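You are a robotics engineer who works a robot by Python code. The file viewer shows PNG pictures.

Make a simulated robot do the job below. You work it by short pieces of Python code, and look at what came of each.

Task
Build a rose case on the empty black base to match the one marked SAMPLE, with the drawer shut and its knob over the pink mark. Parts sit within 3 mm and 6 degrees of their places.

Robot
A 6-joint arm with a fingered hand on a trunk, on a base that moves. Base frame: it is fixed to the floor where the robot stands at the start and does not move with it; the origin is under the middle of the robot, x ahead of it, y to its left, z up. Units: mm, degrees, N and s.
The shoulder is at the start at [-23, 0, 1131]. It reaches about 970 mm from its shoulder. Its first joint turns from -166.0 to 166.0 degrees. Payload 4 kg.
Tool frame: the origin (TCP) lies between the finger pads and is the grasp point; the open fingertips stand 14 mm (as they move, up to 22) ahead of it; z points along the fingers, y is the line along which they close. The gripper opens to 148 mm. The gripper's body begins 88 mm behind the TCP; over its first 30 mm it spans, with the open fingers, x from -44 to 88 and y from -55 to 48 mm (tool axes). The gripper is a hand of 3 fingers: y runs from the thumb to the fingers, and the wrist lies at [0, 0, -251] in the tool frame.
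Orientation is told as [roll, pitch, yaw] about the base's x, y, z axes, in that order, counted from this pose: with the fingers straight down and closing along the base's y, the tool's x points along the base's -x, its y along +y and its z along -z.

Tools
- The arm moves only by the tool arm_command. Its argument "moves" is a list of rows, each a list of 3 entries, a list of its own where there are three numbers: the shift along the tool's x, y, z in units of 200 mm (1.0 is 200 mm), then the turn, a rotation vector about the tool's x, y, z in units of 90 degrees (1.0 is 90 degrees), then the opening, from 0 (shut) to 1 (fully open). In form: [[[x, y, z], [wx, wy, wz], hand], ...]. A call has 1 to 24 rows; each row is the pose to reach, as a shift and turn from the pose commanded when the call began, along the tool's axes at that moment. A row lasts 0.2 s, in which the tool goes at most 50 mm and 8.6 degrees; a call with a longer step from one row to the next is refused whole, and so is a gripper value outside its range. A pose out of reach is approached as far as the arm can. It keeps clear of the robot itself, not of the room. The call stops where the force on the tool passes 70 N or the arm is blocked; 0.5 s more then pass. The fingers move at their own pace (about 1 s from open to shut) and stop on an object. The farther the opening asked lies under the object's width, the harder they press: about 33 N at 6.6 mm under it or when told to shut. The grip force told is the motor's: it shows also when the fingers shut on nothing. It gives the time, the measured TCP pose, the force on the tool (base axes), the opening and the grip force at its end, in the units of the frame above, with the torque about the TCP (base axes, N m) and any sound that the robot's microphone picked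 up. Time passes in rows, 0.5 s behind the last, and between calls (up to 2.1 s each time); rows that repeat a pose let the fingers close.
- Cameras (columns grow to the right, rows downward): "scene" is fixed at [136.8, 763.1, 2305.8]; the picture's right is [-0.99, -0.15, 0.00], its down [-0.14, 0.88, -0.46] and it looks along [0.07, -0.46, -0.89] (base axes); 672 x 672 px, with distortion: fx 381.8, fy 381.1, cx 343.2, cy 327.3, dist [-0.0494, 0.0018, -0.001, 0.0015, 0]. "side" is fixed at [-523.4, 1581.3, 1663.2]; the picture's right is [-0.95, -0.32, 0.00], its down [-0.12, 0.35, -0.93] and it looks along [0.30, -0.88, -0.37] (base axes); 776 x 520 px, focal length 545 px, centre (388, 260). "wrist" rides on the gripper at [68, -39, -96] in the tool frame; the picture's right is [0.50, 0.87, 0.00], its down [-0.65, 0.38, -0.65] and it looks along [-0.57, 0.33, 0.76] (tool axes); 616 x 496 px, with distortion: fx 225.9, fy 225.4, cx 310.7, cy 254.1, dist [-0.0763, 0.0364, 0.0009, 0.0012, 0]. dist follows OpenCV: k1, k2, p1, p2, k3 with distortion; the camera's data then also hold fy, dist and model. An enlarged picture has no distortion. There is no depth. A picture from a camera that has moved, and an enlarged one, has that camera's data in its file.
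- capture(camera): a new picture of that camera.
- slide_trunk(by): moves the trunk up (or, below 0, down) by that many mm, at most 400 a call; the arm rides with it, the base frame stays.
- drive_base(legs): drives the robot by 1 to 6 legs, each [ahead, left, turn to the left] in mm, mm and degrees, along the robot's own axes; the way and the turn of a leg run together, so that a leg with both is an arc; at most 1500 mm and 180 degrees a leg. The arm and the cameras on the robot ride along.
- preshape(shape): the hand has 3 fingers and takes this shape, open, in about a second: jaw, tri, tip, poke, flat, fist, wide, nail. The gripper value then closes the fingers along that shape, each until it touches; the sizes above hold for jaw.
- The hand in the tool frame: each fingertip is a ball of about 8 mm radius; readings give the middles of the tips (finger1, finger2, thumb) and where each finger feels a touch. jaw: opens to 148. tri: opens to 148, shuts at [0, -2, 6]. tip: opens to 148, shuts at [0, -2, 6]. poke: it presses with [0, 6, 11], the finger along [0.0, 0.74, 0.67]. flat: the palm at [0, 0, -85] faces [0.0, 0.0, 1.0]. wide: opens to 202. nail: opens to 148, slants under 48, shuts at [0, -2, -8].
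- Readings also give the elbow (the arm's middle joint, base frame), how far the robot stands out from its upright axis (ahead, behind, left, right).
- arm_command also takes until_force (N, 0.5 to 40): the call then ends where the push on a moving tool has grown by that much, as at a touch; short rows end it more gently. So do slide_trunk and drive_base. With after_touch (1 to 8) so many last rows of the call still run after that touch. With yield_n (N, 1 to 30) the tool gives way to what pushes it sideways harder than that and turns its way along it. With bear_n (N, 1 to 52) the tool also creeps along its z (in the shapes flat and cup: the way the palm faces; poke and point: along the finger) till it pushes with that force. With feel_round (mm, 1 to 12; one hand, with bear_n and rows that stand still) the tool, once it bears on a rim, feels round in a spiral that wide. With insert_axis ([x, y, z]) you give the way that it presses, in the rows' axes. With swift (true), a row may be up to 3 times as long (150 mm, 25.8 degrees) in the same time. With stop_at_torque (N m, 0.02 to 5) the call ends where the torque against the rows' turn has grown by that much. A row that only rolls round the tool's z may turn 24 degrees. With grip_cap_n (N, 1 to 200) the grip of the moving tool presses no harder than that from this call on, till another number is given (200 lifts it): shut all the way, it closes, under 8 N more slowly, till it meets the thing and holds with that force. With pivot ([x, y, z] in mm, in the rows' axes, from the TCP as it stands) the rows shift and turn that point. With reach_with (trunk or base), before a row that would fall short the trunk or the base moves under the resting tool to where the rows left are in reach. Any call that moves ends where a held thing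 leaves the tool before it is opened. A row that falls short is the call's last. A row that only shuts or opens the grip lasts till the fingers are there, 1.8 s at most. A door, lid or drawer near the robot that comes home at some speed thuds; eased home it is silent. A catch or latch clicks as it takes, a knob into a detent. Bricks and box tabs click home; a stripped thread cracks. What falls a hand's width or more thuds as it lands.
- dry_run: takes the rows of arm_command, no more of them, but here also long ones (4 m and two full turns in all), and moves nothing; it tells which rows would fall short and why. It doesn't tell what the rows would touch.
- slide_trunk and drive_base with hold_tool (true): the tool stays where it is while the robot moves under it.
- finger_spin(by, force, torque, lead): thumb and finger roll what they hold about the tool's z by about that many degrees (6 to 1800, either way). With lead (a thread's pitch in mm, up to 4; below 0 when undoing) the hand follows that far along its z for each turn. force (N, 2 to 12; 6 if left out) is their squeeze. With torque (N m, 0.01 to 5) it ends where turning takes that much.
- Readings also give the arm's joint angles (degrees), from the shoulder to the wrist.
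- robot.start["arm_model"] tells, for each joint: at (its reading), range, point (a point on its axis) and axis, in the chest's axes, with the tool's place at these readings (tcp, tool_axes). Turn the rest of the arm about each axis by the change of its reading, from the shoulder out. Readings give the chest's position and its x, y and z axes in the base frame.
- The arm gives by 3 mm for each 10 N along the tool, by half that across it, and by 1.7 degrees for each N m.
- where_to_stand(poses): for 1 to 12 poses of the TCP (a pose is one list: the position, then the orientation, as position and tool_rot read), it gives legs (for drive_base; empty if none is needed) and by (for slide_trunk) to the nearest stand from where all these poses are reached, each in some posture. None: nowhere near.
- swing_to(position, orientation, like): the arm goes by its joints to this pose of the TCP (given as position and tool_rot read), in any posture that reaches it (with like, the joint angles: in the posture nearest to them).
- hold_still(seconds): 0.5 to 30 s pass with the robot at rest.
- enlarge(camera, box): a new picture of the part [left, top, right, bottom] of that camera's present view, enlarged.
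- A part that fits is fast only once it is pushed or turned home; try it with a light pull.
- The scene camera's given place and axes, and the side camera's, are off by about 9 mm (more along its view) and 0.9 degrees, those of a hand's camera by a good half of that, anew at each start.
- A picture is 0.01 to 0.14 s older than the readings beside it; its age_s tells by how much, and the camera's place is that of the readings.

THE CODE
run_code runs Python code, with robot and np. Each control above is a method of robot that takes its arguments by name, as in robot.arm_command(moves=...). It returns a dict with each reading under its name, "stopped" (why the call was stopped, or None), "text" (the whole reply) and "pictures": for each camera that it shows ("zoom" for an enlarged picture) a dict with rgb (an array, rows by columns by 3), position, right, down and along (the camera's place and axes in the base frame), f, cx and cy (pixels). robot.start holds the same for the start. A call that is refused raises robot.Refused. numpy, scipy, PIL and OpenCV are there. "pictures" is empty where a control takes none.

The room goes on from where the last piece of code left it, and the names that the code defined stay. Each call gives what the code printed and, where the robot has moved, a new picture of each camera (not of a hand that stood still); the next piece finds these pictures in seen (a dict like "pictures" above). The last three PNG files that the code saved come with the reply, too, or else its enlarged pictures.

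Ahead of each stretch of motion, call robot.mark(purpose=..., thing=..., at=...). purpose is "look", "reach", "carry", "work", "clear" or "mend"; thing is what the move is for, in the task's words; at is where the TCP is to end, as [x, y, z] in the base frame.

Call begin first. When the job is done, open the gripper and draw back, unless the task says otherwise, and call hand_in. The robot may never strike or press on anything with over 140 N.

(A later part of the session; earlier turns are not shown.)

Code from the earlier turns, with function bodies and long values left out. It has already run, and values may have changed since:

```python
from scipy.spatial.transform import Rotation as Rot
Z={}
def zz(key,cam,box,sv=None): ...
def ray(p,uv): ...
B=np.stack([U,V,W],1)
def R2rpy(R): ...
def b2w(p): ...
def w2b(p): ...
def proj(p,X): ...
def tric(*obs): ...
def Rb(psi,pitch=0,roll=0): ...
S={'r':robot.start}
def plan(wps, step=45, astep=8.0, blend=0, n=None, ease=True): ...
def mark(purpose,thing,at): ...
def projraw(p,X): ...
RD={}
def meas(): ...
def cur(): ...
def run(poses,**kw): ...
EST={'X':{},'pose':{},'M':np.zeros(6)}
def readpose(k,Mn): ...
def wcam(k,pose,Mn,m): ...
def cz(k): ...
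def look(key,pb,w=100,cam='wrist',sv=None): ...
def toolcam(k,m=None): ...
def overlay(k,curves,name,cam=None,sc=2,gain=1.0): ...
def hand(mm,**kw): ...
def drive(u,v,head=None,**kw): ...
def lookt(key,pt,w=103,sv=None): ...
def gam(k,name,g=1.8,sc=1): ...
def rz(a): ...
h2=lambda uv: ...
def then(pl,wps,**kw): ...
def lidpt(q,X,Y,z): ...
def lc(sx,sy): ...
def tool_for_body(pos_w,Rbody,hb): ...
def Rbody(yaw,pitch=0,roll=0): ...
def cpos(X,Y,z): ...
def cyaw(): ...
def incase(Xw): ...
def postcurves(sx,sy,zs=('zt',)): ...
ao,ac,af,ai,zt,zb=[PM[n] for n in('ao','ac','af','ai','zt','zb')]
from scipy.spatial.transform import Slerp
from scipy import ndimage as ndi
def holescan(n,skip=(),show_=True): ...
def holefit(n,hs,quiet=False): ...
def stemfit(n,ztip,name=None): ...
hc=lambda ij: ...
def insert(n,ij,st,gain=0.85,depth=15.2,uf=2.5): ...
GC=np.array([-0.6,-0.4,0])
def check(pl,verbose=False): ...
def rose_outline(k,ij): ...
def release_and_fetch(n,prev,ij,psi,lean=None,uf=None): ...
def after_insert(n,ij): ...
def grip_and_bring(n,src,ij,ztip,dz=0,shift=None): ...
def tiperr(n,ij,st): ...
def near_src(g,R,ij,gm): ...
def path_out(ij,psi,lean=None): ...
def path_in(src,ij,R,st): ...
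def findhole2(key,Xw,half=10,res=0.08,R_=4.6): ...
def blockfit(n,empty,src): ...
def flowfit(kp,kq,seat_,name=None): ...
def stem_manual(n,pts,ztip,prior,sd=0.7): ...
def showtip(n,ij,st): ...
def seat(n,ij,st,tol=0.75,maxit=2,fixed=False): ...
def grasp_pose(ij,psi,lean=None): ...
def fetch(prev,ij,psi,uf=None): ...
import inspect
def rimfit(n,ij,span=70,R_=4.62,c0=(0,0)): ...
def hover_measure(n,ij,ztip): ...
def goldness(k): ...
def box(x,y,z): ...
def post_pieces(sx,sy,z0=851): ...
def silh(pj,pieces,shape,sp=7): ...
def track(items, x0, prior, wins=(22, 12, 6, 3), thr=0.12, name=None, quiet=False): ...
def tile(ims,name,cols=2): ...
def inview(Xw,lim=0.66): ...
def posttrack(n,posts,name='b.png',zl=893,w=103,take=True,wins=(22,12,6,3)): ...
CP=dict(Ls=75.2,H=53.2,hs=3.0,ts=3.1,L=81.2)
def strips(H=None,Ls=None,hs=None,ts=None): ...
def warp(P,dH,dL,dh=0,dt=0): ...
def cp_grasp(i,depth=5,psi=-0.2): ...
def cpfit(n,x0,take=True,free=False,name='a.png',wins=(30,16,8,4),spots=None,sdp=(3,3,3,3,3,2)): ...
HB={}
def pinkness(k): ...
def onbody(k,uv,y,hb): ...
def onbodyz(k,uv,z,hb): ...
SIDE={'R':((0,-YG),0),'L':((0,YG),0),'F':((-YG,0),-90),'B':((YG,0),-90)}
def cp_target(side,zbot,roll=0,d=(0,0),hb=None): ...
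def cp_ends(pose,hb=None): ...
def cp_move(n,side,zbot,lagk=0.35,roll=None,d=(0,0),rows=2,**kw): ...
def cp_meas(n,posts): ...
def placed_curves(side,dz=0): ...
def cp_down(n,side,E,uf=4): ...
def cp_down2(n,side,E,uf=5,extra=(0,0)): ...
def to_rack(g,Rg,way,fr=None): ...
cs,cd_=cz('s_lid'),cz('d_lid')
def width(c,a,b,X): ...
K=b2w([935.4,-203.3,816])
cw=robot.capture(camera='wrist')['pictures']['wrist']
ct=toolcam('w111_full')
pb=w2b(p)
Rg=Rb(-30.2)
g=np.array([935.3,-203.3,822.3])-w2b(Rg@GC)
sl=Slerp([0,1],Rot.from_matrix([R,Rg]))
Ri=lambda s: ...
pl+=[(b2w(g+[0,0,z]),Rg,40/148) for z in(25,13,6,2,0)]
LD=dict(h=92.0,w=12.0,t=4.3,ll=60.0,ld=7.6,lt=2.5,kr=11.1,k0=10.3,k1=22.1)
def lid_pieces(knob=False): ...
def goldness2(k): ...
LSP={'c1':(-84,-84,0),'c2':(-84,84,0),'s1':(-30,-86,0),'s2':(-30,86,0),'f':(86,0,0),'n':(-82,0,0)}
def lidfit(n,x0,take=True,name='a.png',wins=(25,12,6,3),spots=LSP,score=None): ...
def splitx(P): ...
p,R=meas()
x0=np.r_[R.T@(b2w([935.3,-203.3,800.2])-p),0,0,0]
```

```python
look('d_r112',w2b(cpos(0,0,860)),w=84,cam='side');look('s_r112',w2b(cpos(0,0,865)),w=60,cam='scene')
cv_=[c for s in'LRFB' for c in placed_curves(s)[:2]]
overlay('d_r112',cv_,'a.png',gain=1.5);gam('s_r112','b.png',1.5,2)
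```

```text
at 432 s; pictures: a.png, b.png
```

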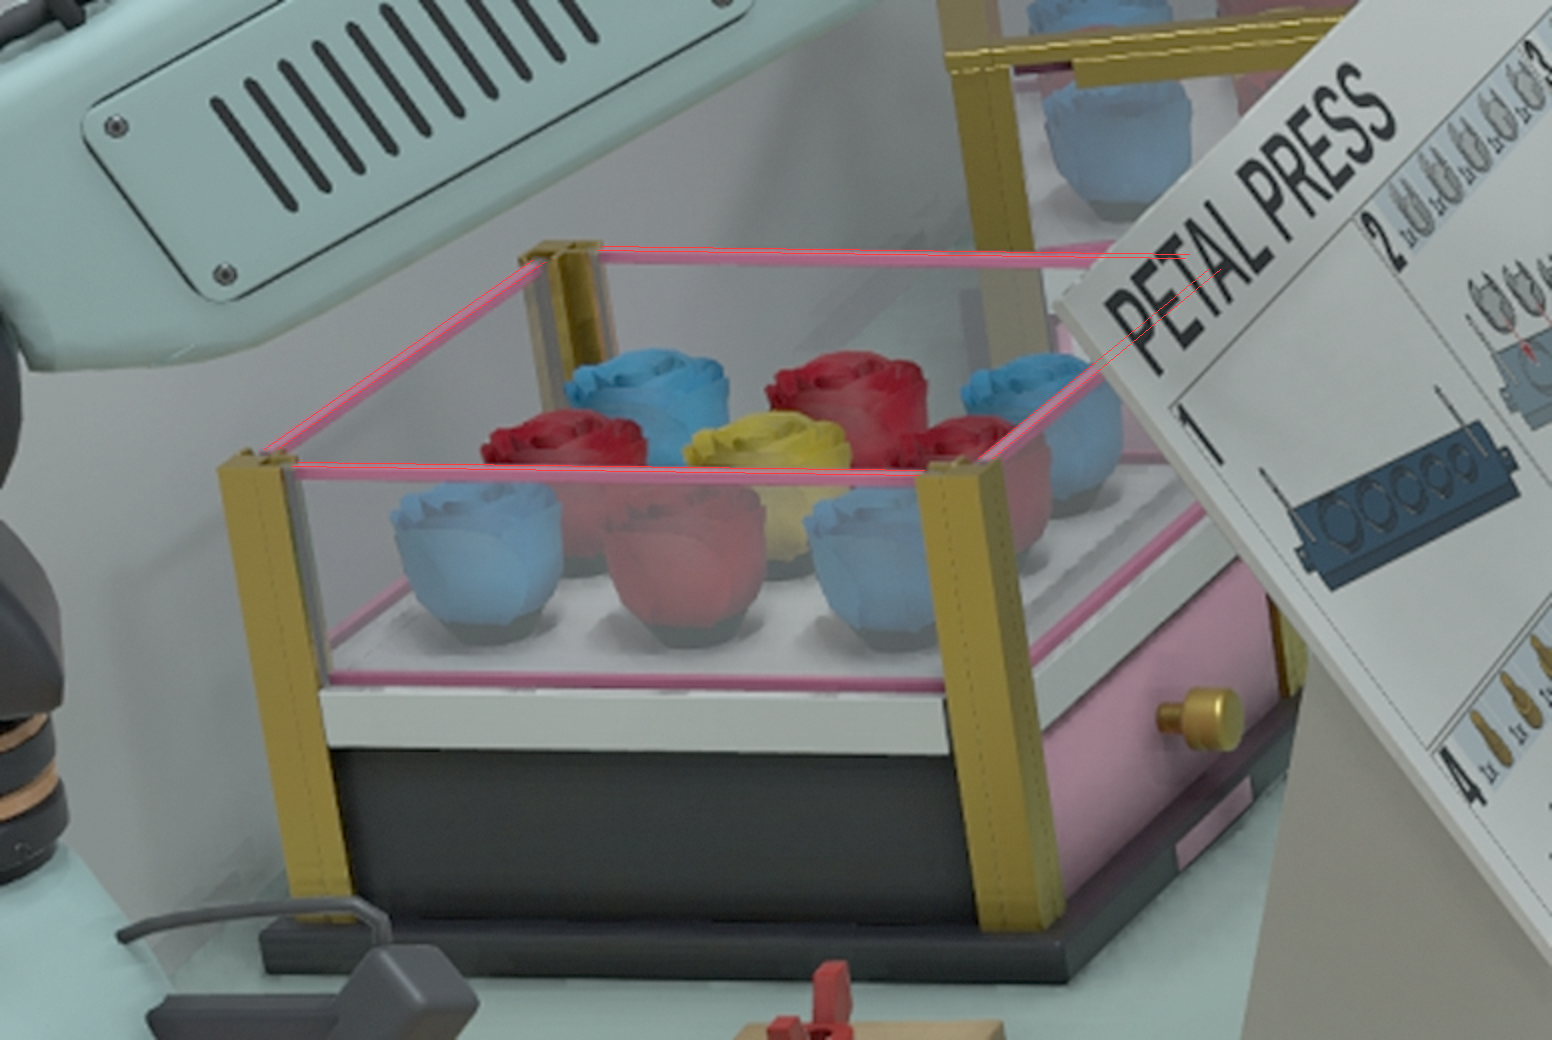

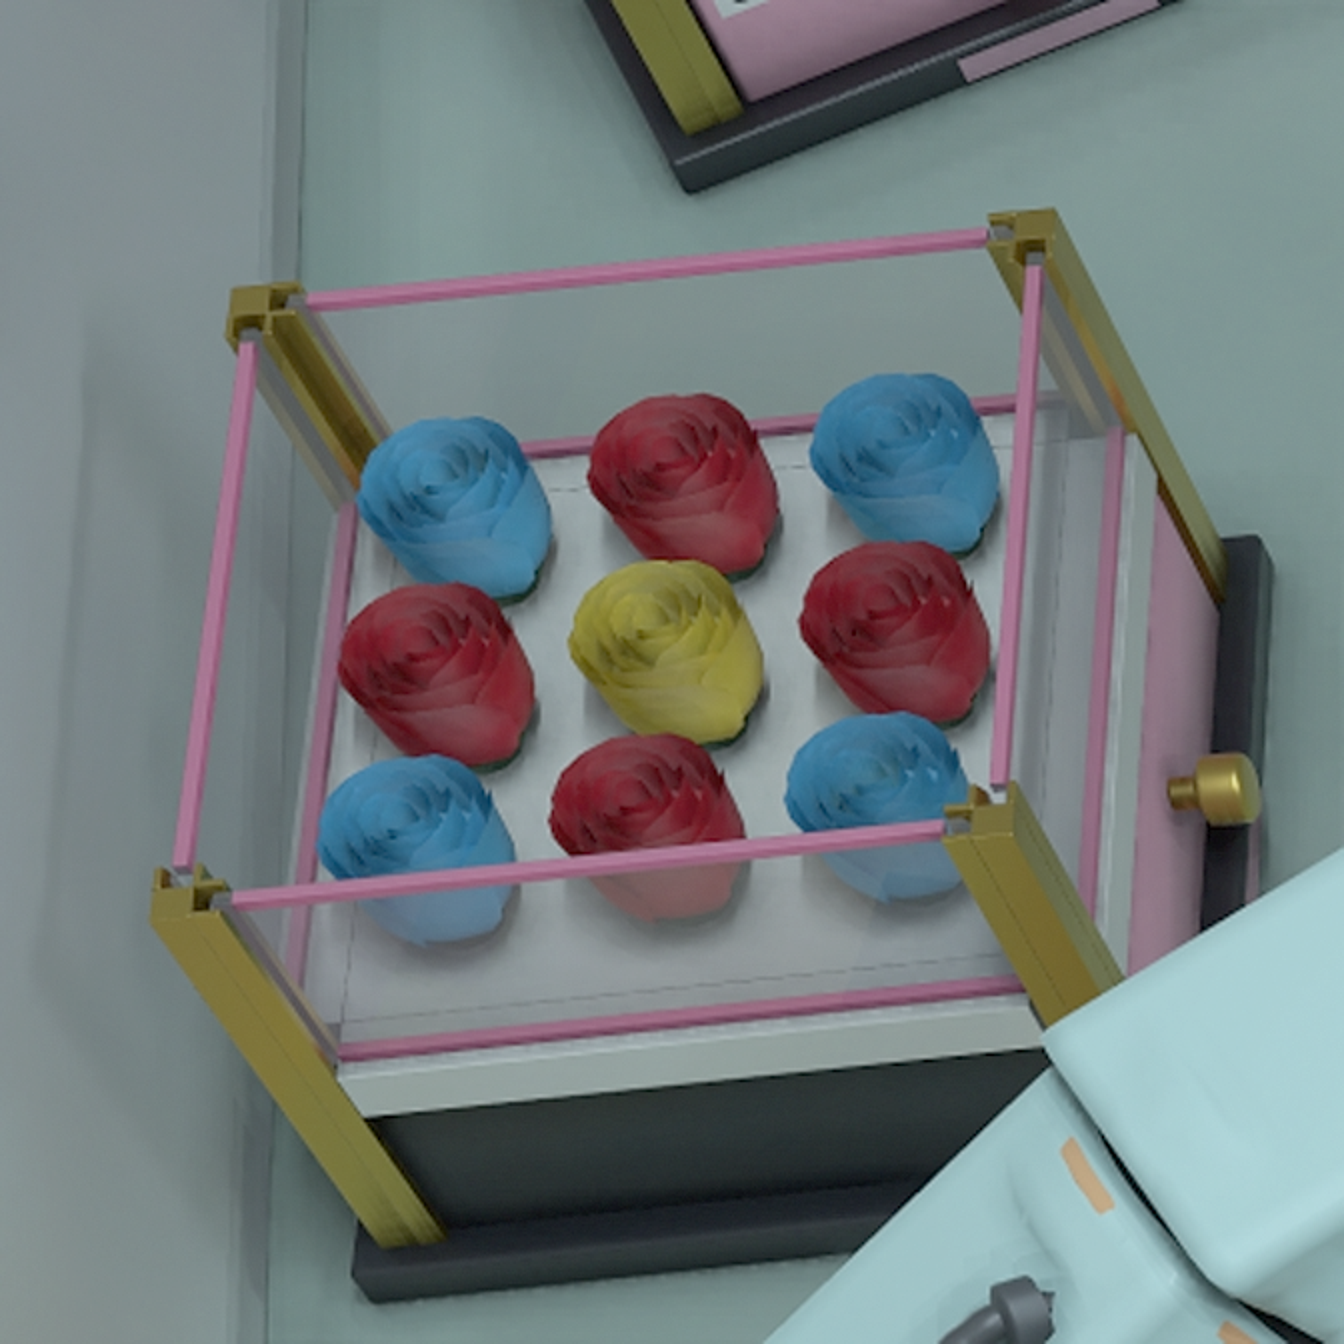

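```python
look('s_sm2',(925,-1085,870),w=64,cam='scene');gam('s_sm2','b.png',1.5,2)
r=hand(0)
p,R=cur();pb=w2b(p);mark('carry','lid',w2b(cpos(0,0,932)))
if 18<r['grip_width']<26:
    r=run([(b2w(pb+[0,0,z]),R,0.) for z in(3,14,32,42)])
    x=lidfit(113,HB['x'])
```

```text
t 433.1 stop None | bench [ 934.9 -202.7  820.7] rpy [0.0, 0.0, -29.8] | F [-0.6 -0.4 -0.3] T [-0.02, -0.02, 0.01] | grip 17.6 32.5 | q [124.5, 80.6, 0.0, 38.4, 6.6, 65.2, -37.6]
    {'mean force': [0.06, -0.22, 0.23], 'touch': [[9.1, 5.2, 5.3], [-8.9, 5.3, 5.4], [0.0, -11.0, 4.9]], "joints allow a turn about the tool's z of": [210.0, -130.0], 'stops so far': 1}
   meas-cmd [-0.1 -0.1 -1.6] [0.0, 0.0, 0.4]
at 433 s; pictures: scene, wrist, side, b.png
```

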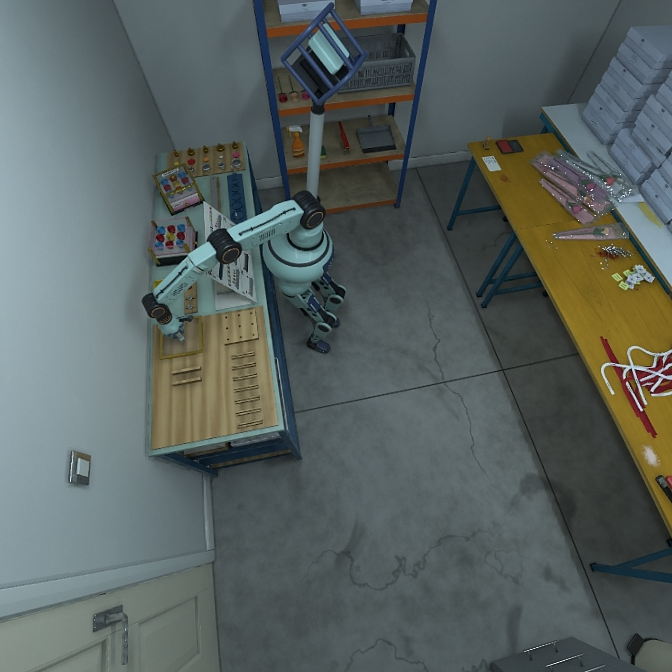

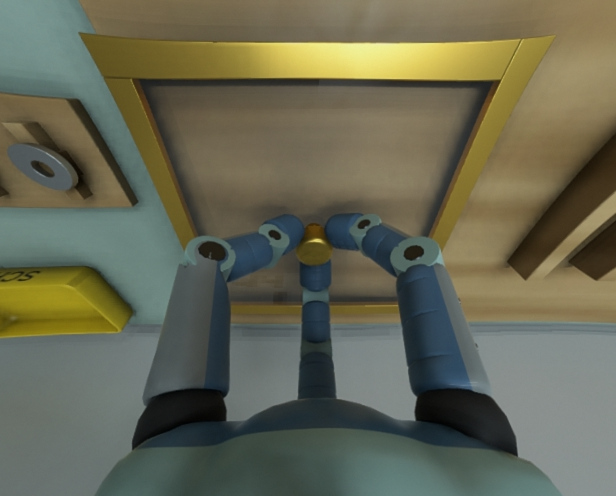

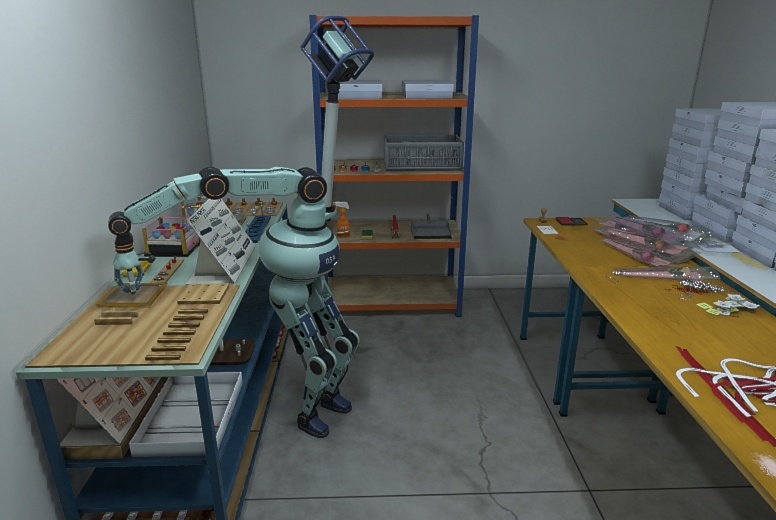

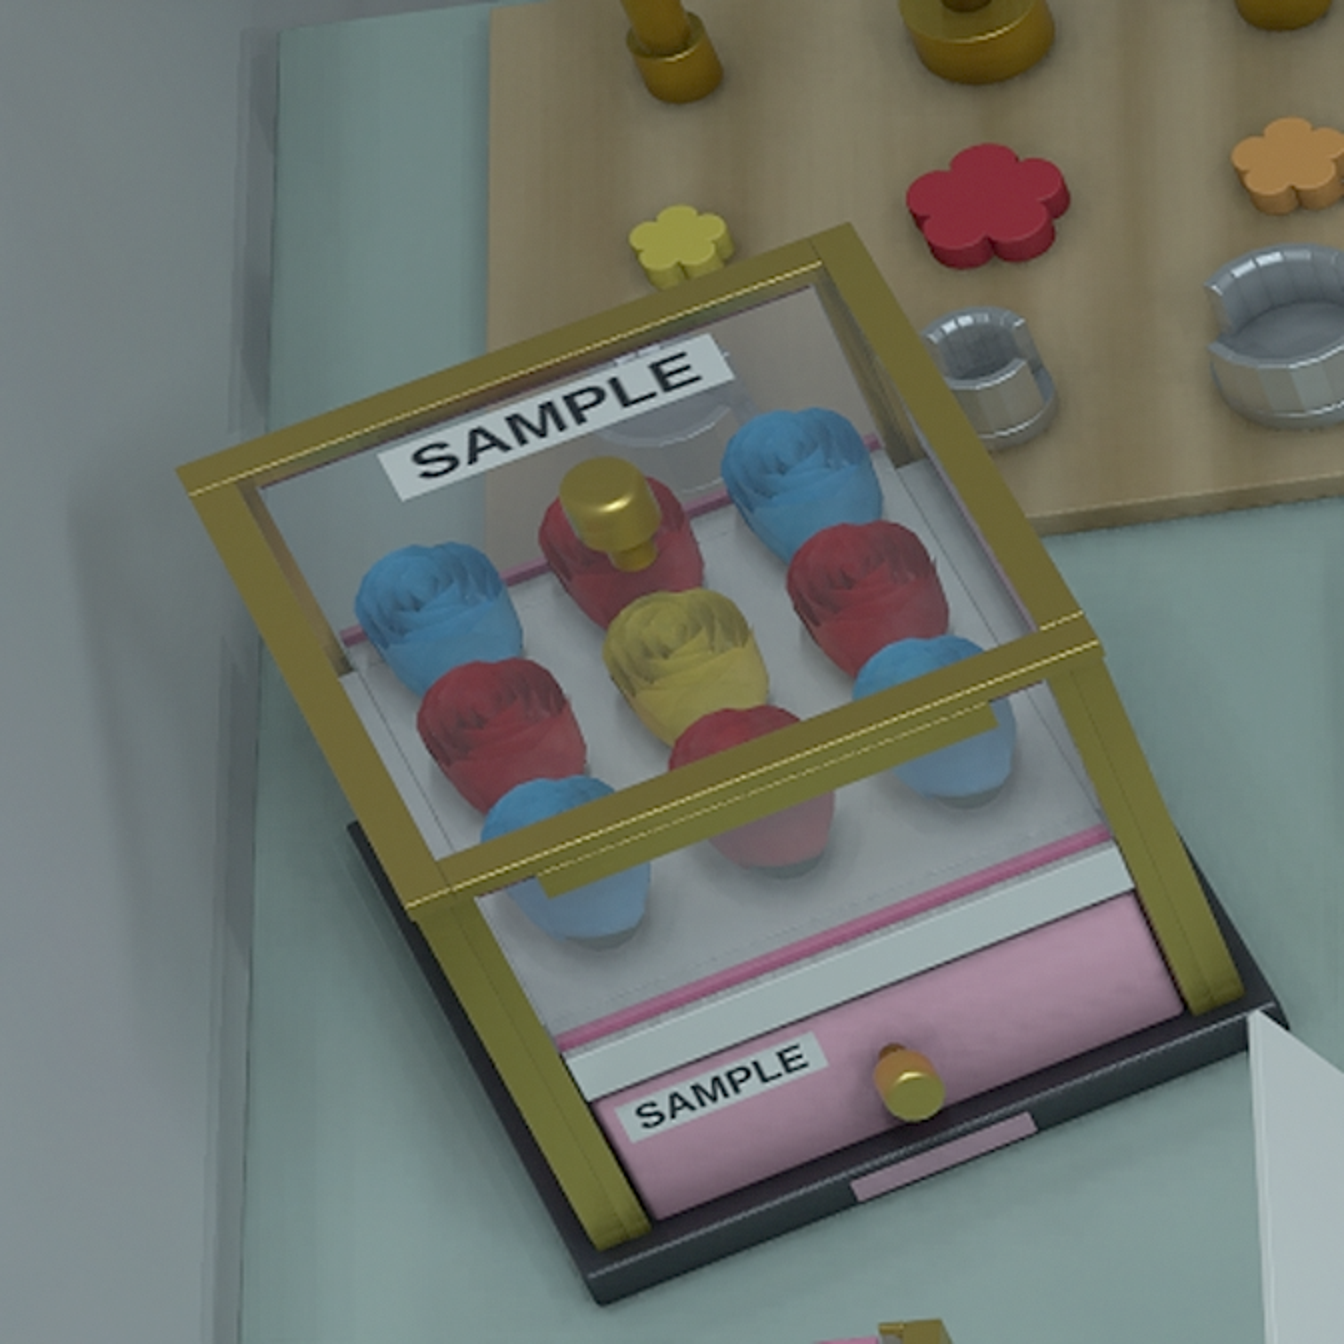

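```python
r=run([(b2w(pb+[0,0,z]),R,0.) for z in(3,14,32,42)])
x=lidfit(113,HB['x'],wins=(45,25,12,6,3))
def lid_target(ztop,hb=None): return tool_for_body(cpos(0,0,ztop),Rbody(cyaw()),hb or HB['hb'])
tg,Rt=lid_target(zt+4.3+11.5);print(tg,R2rpy(B.T@Rt))
```

```text
t 434.3 stop None | bench [ 935.1 -201.6  863.1] rpy [0.0, 0.0, -29.8] | F [ 0.1 -0.4 -1. ] T [0.01, 0.01, 0.03] | grip 17.2 33.2 | q [124.8, 76.3, 0.0, 40.2, 6.4, 67.8, -37.6]
    {'touch': [[9.7, 5.0, 6.3], [-9.1, 5.7, 5.1], [0.3, -10.8, 4.6]], "joints allow a turn about the tool's z of": [210.0, -130.0], 'stops so far': 1}
   meas-cmd [ 0.1  1.  -1.2] [0.0, 0.0, 0.4]
fit [-0.59, -0.21, 19.2, 0.53, -0.2, 0.89] sd [0.03, 0.06, 0.02, 0.05, 0.03, 0.01] [('w113_c1', 165, 215), ('w113_c2', 205, 211), ('w113_s1', 70, 139), ('w113_s2', 137, 137), ('w113_f', 151, 255), ('w113_n', 117, 171)] med 0.56
[ 951.1 -720.3  941.8] [  0.5   0.2 -33.3]
at 434 s; pictures: scene, wrist, side, a.png
```

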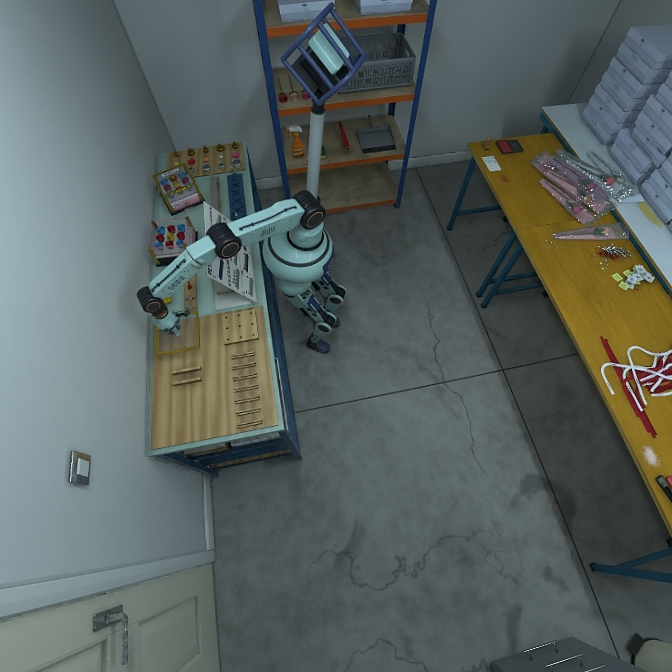

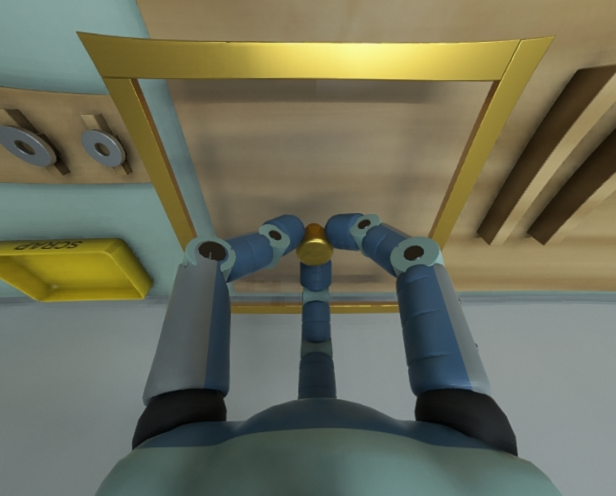

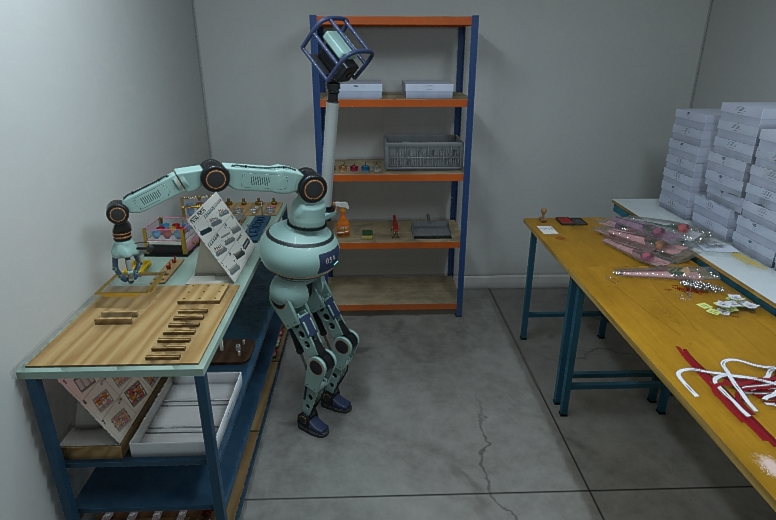

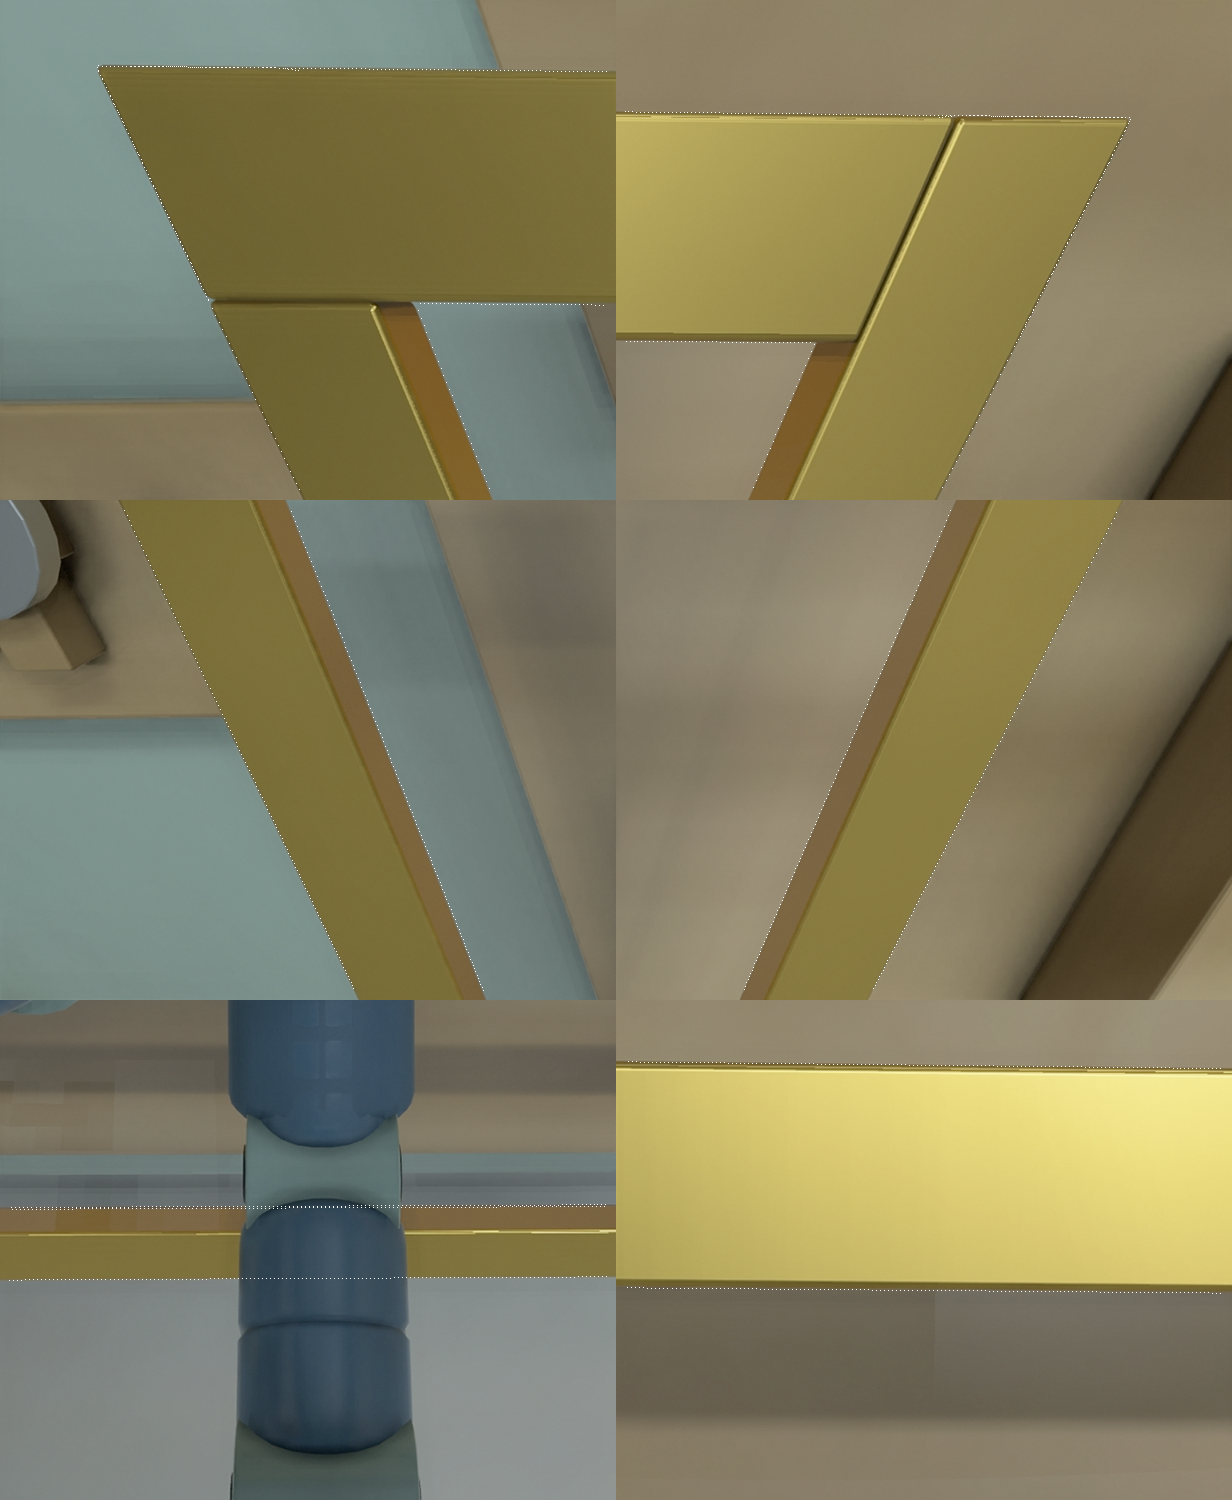

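```python
p,R=cur();pb=w2b(p)
pl=plan([(pb+[0,-20,45],R,0),((945,-400,966),Rt,0)],step=44,blend=14);check(pl);r=run(pl)
r=drive(274,-600)
x=lidfit(114,HB['x'],name=None);tg,Rt=lid_target(zt+4.3+11.5)
pl=plan([(tg+[0,40,24],Rt,0),(tg+[0,5,19],Rt,0)],step=42,blend=12,ease=False);pl[0]=((pl[0][0]+cur()[0])/2,pl[0][1],0.) if np.linalg.norm(pl[1][0]-(pl[0][0]+cur()[0])/2)<49 else pl[0]
pl+=[(b2w(tg+[0,0,z]),Rt,0.) for z in(10,4.5,1.5,0)];check(pl);r=run(pl)
x=lidfit(115,HB['x'],wins=(10,5,3));po=posttrack(115,[(-1,1),(-1,-1)],zl=880)
```

```text
7 rows; min clearance {'fore': 122, 'elb': 121, 'up': 160, 'hand': 146, 'cam': 94, 'fing': 168} reach 698
t 436.2 stop None | bench [ 943.2 -399.9  967.8] rpy [0.3, 0.2, -33.4] | F [-0.2 -0.2 -1.6] T [0.01, -0.01, 0.01] | grip 17.2 33.2 | q [142.0, 58.9, 0.0, 61.1, 5.3, 65.8, -51.1]
    {'touch': [[9.4, 5.0, 6.1], [-9.2, 4.5, 4.8], [-0.3, -10.9, 4.4]], "joints allow a turn about the tool's z of": [220.0, -120.0], 'stops so far': 1}
   meas-cmd [-1.8  0.1  1.8] [-0.19, 0.13, -0.1]
t 438.1 stop None | bench [ 940.3 -516.6  966. ] rpy [0.3, 0.1, -33.5] | F [-0.1  0.1 -2.1] T [-0.0, -0.01, 0.0] | grip 17.9 32.6 | q [142.0, 58.8, 0.0, 61.3, 5.3, 65.7, -51.1]
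    {'touch': [[9.4, 5.1, 5.9], [-9.1, 5.3, 5.6], [0.2, -11.4, 5.2]], 'stops so far': 1}
   stand (array([ 279.1, -600.6]), 170.3) shoulder [ 293.7 -612.  1131. ]
fit [-0.63, -0.22, 19.17, 0.28, 0.09, 1.3] sd [0.04, 0.07, 0.02, 0.06, 0.03, 0.01] [('w114_c1', 159, 206), ('w114_c2', 168, 214), ('w114_s1', 70, 140), ('w114_s2', 84, 139), ('w114_f', 127, 255), ('w114_n', 85, 170)] med 0.45
9 rows; min clearance {'fore': 179, 'elb': 188, 'up': 225, 'hand': 150, 'cam': 100, 'fing': 167} reach 669
t 440.1 stop None | bench [ 951.8 -719.7  942. ] rpy [0.3, -0.1, -33.0] | F [-0.1 -0.1 -1.5] T [0.01, 0.02, 0.02] | grip 17.8 32.9 | q [159.3, 63.7, 0.0, 57.8, 3.0, 65.0, -67.9]
    {'touch': [[9.3, 5.2, 5.5], [-10.1, 6.1, 5.1], [0.3, -11.0, 4.4]], "joints allow a turn about the tool's z of": [240.0, -100.0], 'stops so far': 1}
   meas-cmd [0.8 0.5 0.3] [0.01, -0.02, -0.11]
fit [-0.88, -0.56, 19.19, -0.12, 0.43, 1.54] sd [0.05, 0.09, 0.02, 0.07, 0.04, 0.01] [('w115_c1', 165, 214), ('w115_c2', 167, 217), ('w115_s1', 71, 141), ('w115_s2', 25, 142), ('w115_f', 89, 256), ('w115_n', 70, 172)] med 0.37
fit [0.06, 0.24, 0.17, -0.01, -0.03, -0.02] sd [0.05, 0.19, 0.24, 0.1, 0.05, 0.02] [('w115_FLp', 54, 235), ('w115_FRp', 42, 241)] med 0.22
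at 440 s; pictures: scene, wrist, side, a.png, b.png
```

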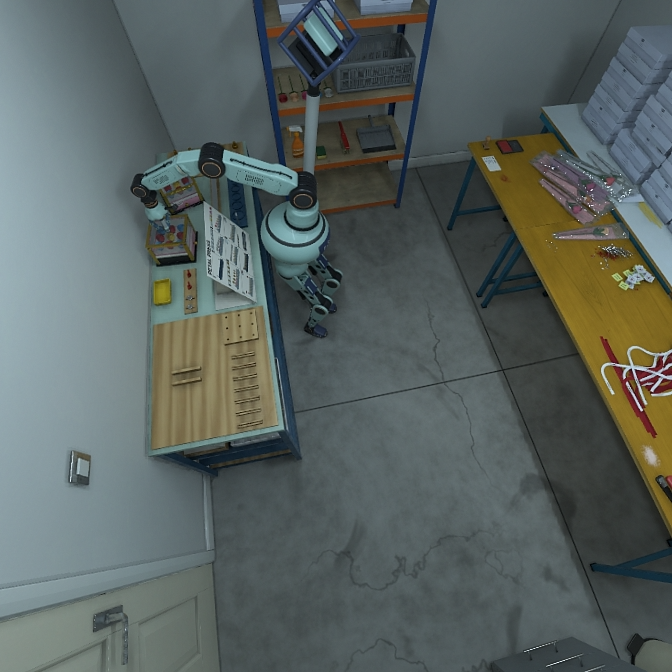

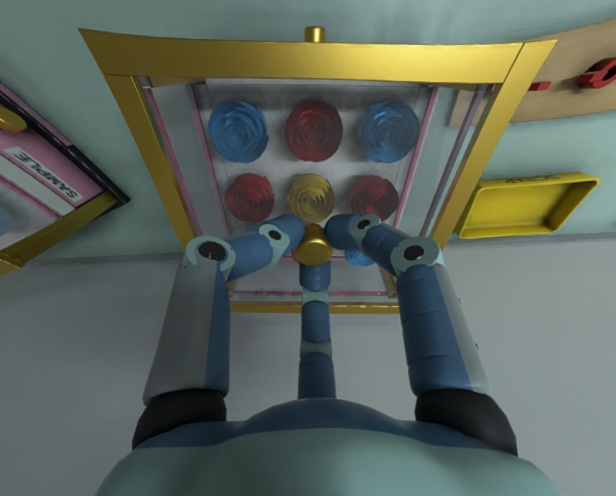

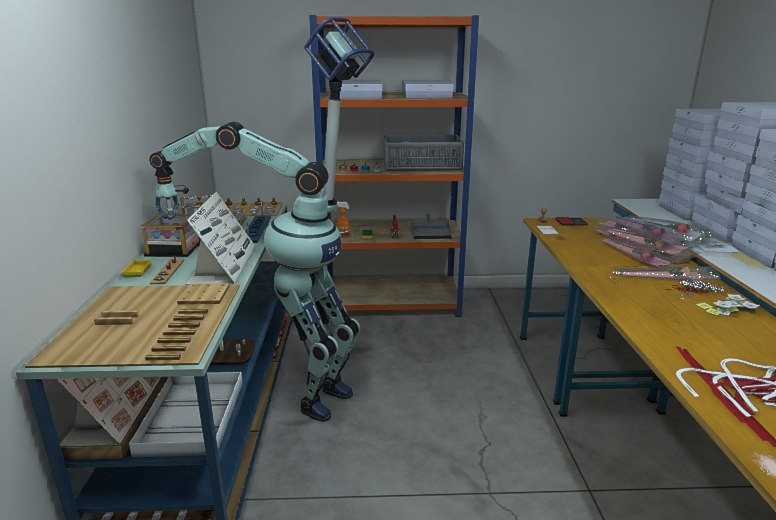

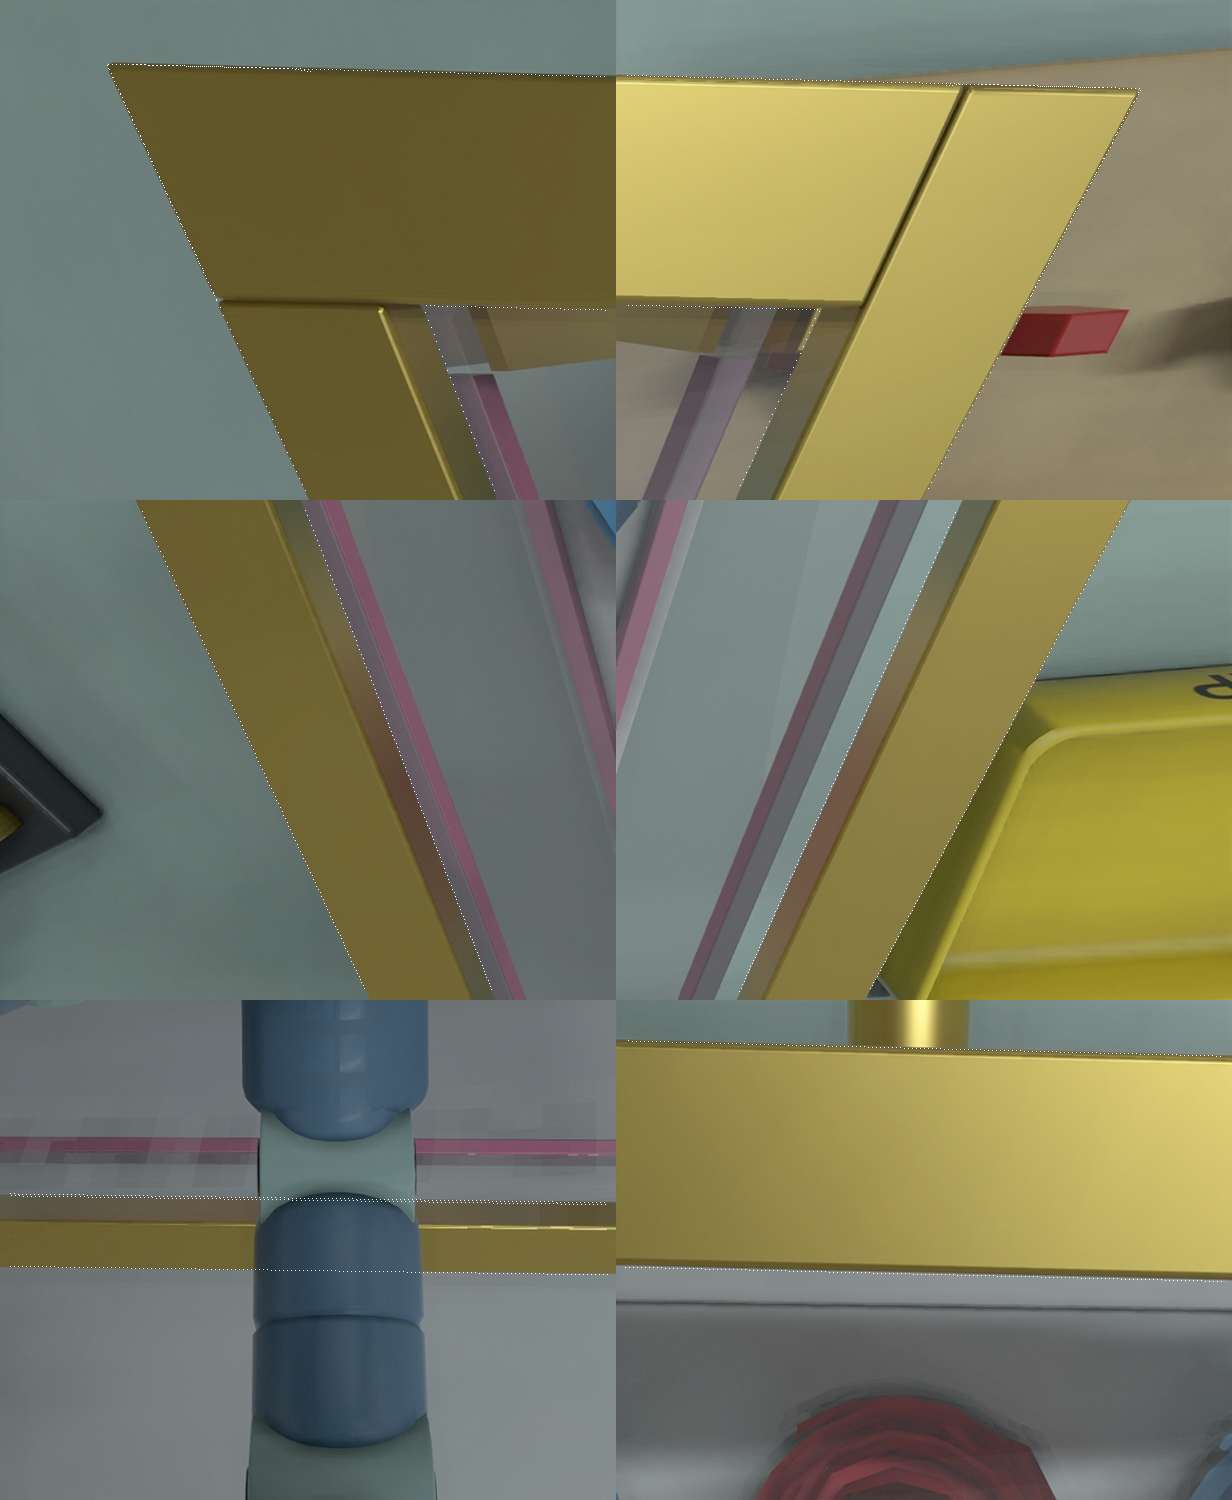

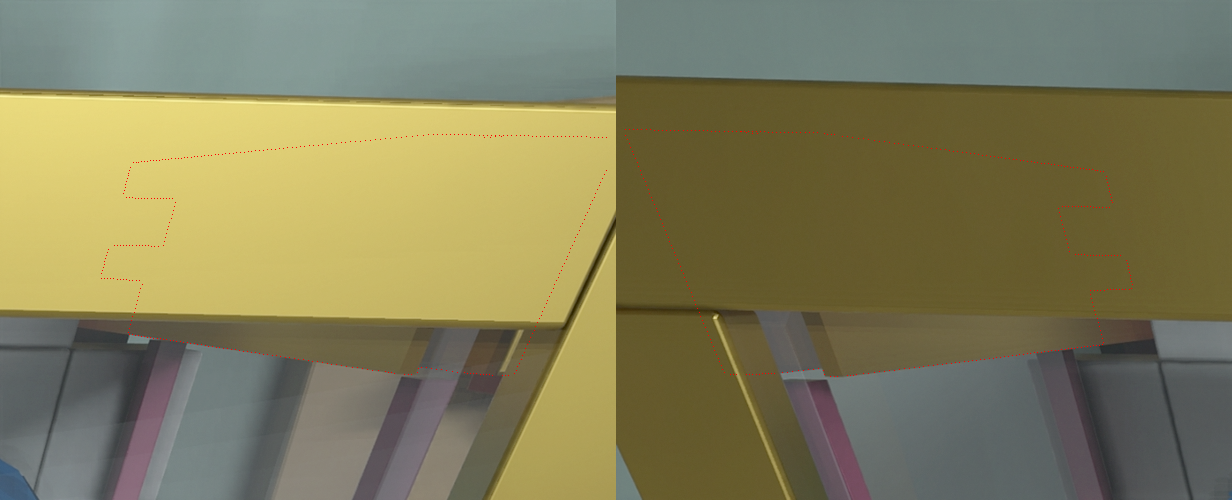

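```python
def placed_pieces():
    L=[]
    for s,((X,Y),a) in SIDE.items():
        Rbd=Rbody(cyaw()+a);o=cpos(X,Y,850.5+CP['H'])
        if s!='F': L+=[o+P@Rbd.T for P in strips()]
    return L
def casetrack(n,name='b.png'):
    ks=[]
    for nm,X in(('k1',(-55,-86,880)),('k2',(-55,86,880)),('k3',(86,0,904))):
        k='w%d_%sp'%(n,nm);look(k,w2b(cpos(*X)));ks.append(k)
    rp=readpose(ks[0],EST['Mn']);pose=lambda x:(rp[0]+B@x[:3],Rot.from_rotvec(B@np.radians(x[3:])).as_matrix()@rp[1])
    mk=lambda k:(lambda x,P:proj(wcam(k,pose(x),EST['Mn'],EST['M']),P))
    it=[(k,pinkness(k),placed_pieces(),mk(k)) for k in ks]
    for s in((-1,1),(-1,-1)):
        k='w%d_%s%sp'%(n,'BF'[s[0]<0],'LR'[s[1]<0])
        if k in Z: it.append((k,goldness(k),post_pieces(*s),mk(k)))
    x,sd=track(it,np.zeros(6),lambda x:x/[2.5,2.5,0.8,.1,.1,.3],name=name,wins=(12,6,4),thr=0.08);EST['pose']['w%d'%n]=pose(x);return pose(x)
def lid_in_case(po):
    hb=HB['hb'];f=lambda X:incase(po[0]+po[1]@(hb[0]+hb[1]@np.array(X,float)))
    C=np.array([f((sx*92,sy*92,-4.3)) for sx in(-1,1) for sy in(-1,1)]);print('frame underside corners',np.round(C,1).tolist(),'centre',np.round(C.mean(0),2).tolist());return C
C=lid_in_case(po);po=casetrack(115);C=lid_in_case(po)
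look('d_r115',w2b(cpos(0,40,905)),w=72,cam='side');hb=HB['hb']
overlay('d_r115',[po[0]+(hb[0]+np.array([(sx*92,sy*92,0) for sx,sy in((-1,-1),(-1,1),(1,1),(1,-1),(-1,-1))])@hb[1].T)@po[1].T]+postcurves(1,1)+postcurves(-1,1),'a.png',gain=1.5)
```

```text
frame underside corners [[-92.6, -90.9, 918.3], [-91.5, 93.1, 919.9], [91.4, -92.0, 918.0], [92.5, 91.9, 919.6]] centre [-0.05, 0.52, 918.95]
fit [0.24, 0.71, -0.35, -0.02, 0.13, -0.04] sd [0.03, 0.07, 0.03, 0.04, 0.02, 0.01] [('w115_k1p', 147, 212), ('w115_k2p', 135, 212), ('w115_k3p', 112, 342), ('w115_FLp', 45, 231), ('w115_FRp', 43, 233)] med 0.39
frame underside corners [[-92.6, -90.4, 918.0], [-91.4, 93.6, 919.6], [91.4, -91.6, 917.3], [92.6, 92.4, 918.8]] centre [0.03, 1.0, 918.43]
at 440 s; pictures: b.png, a.png
```

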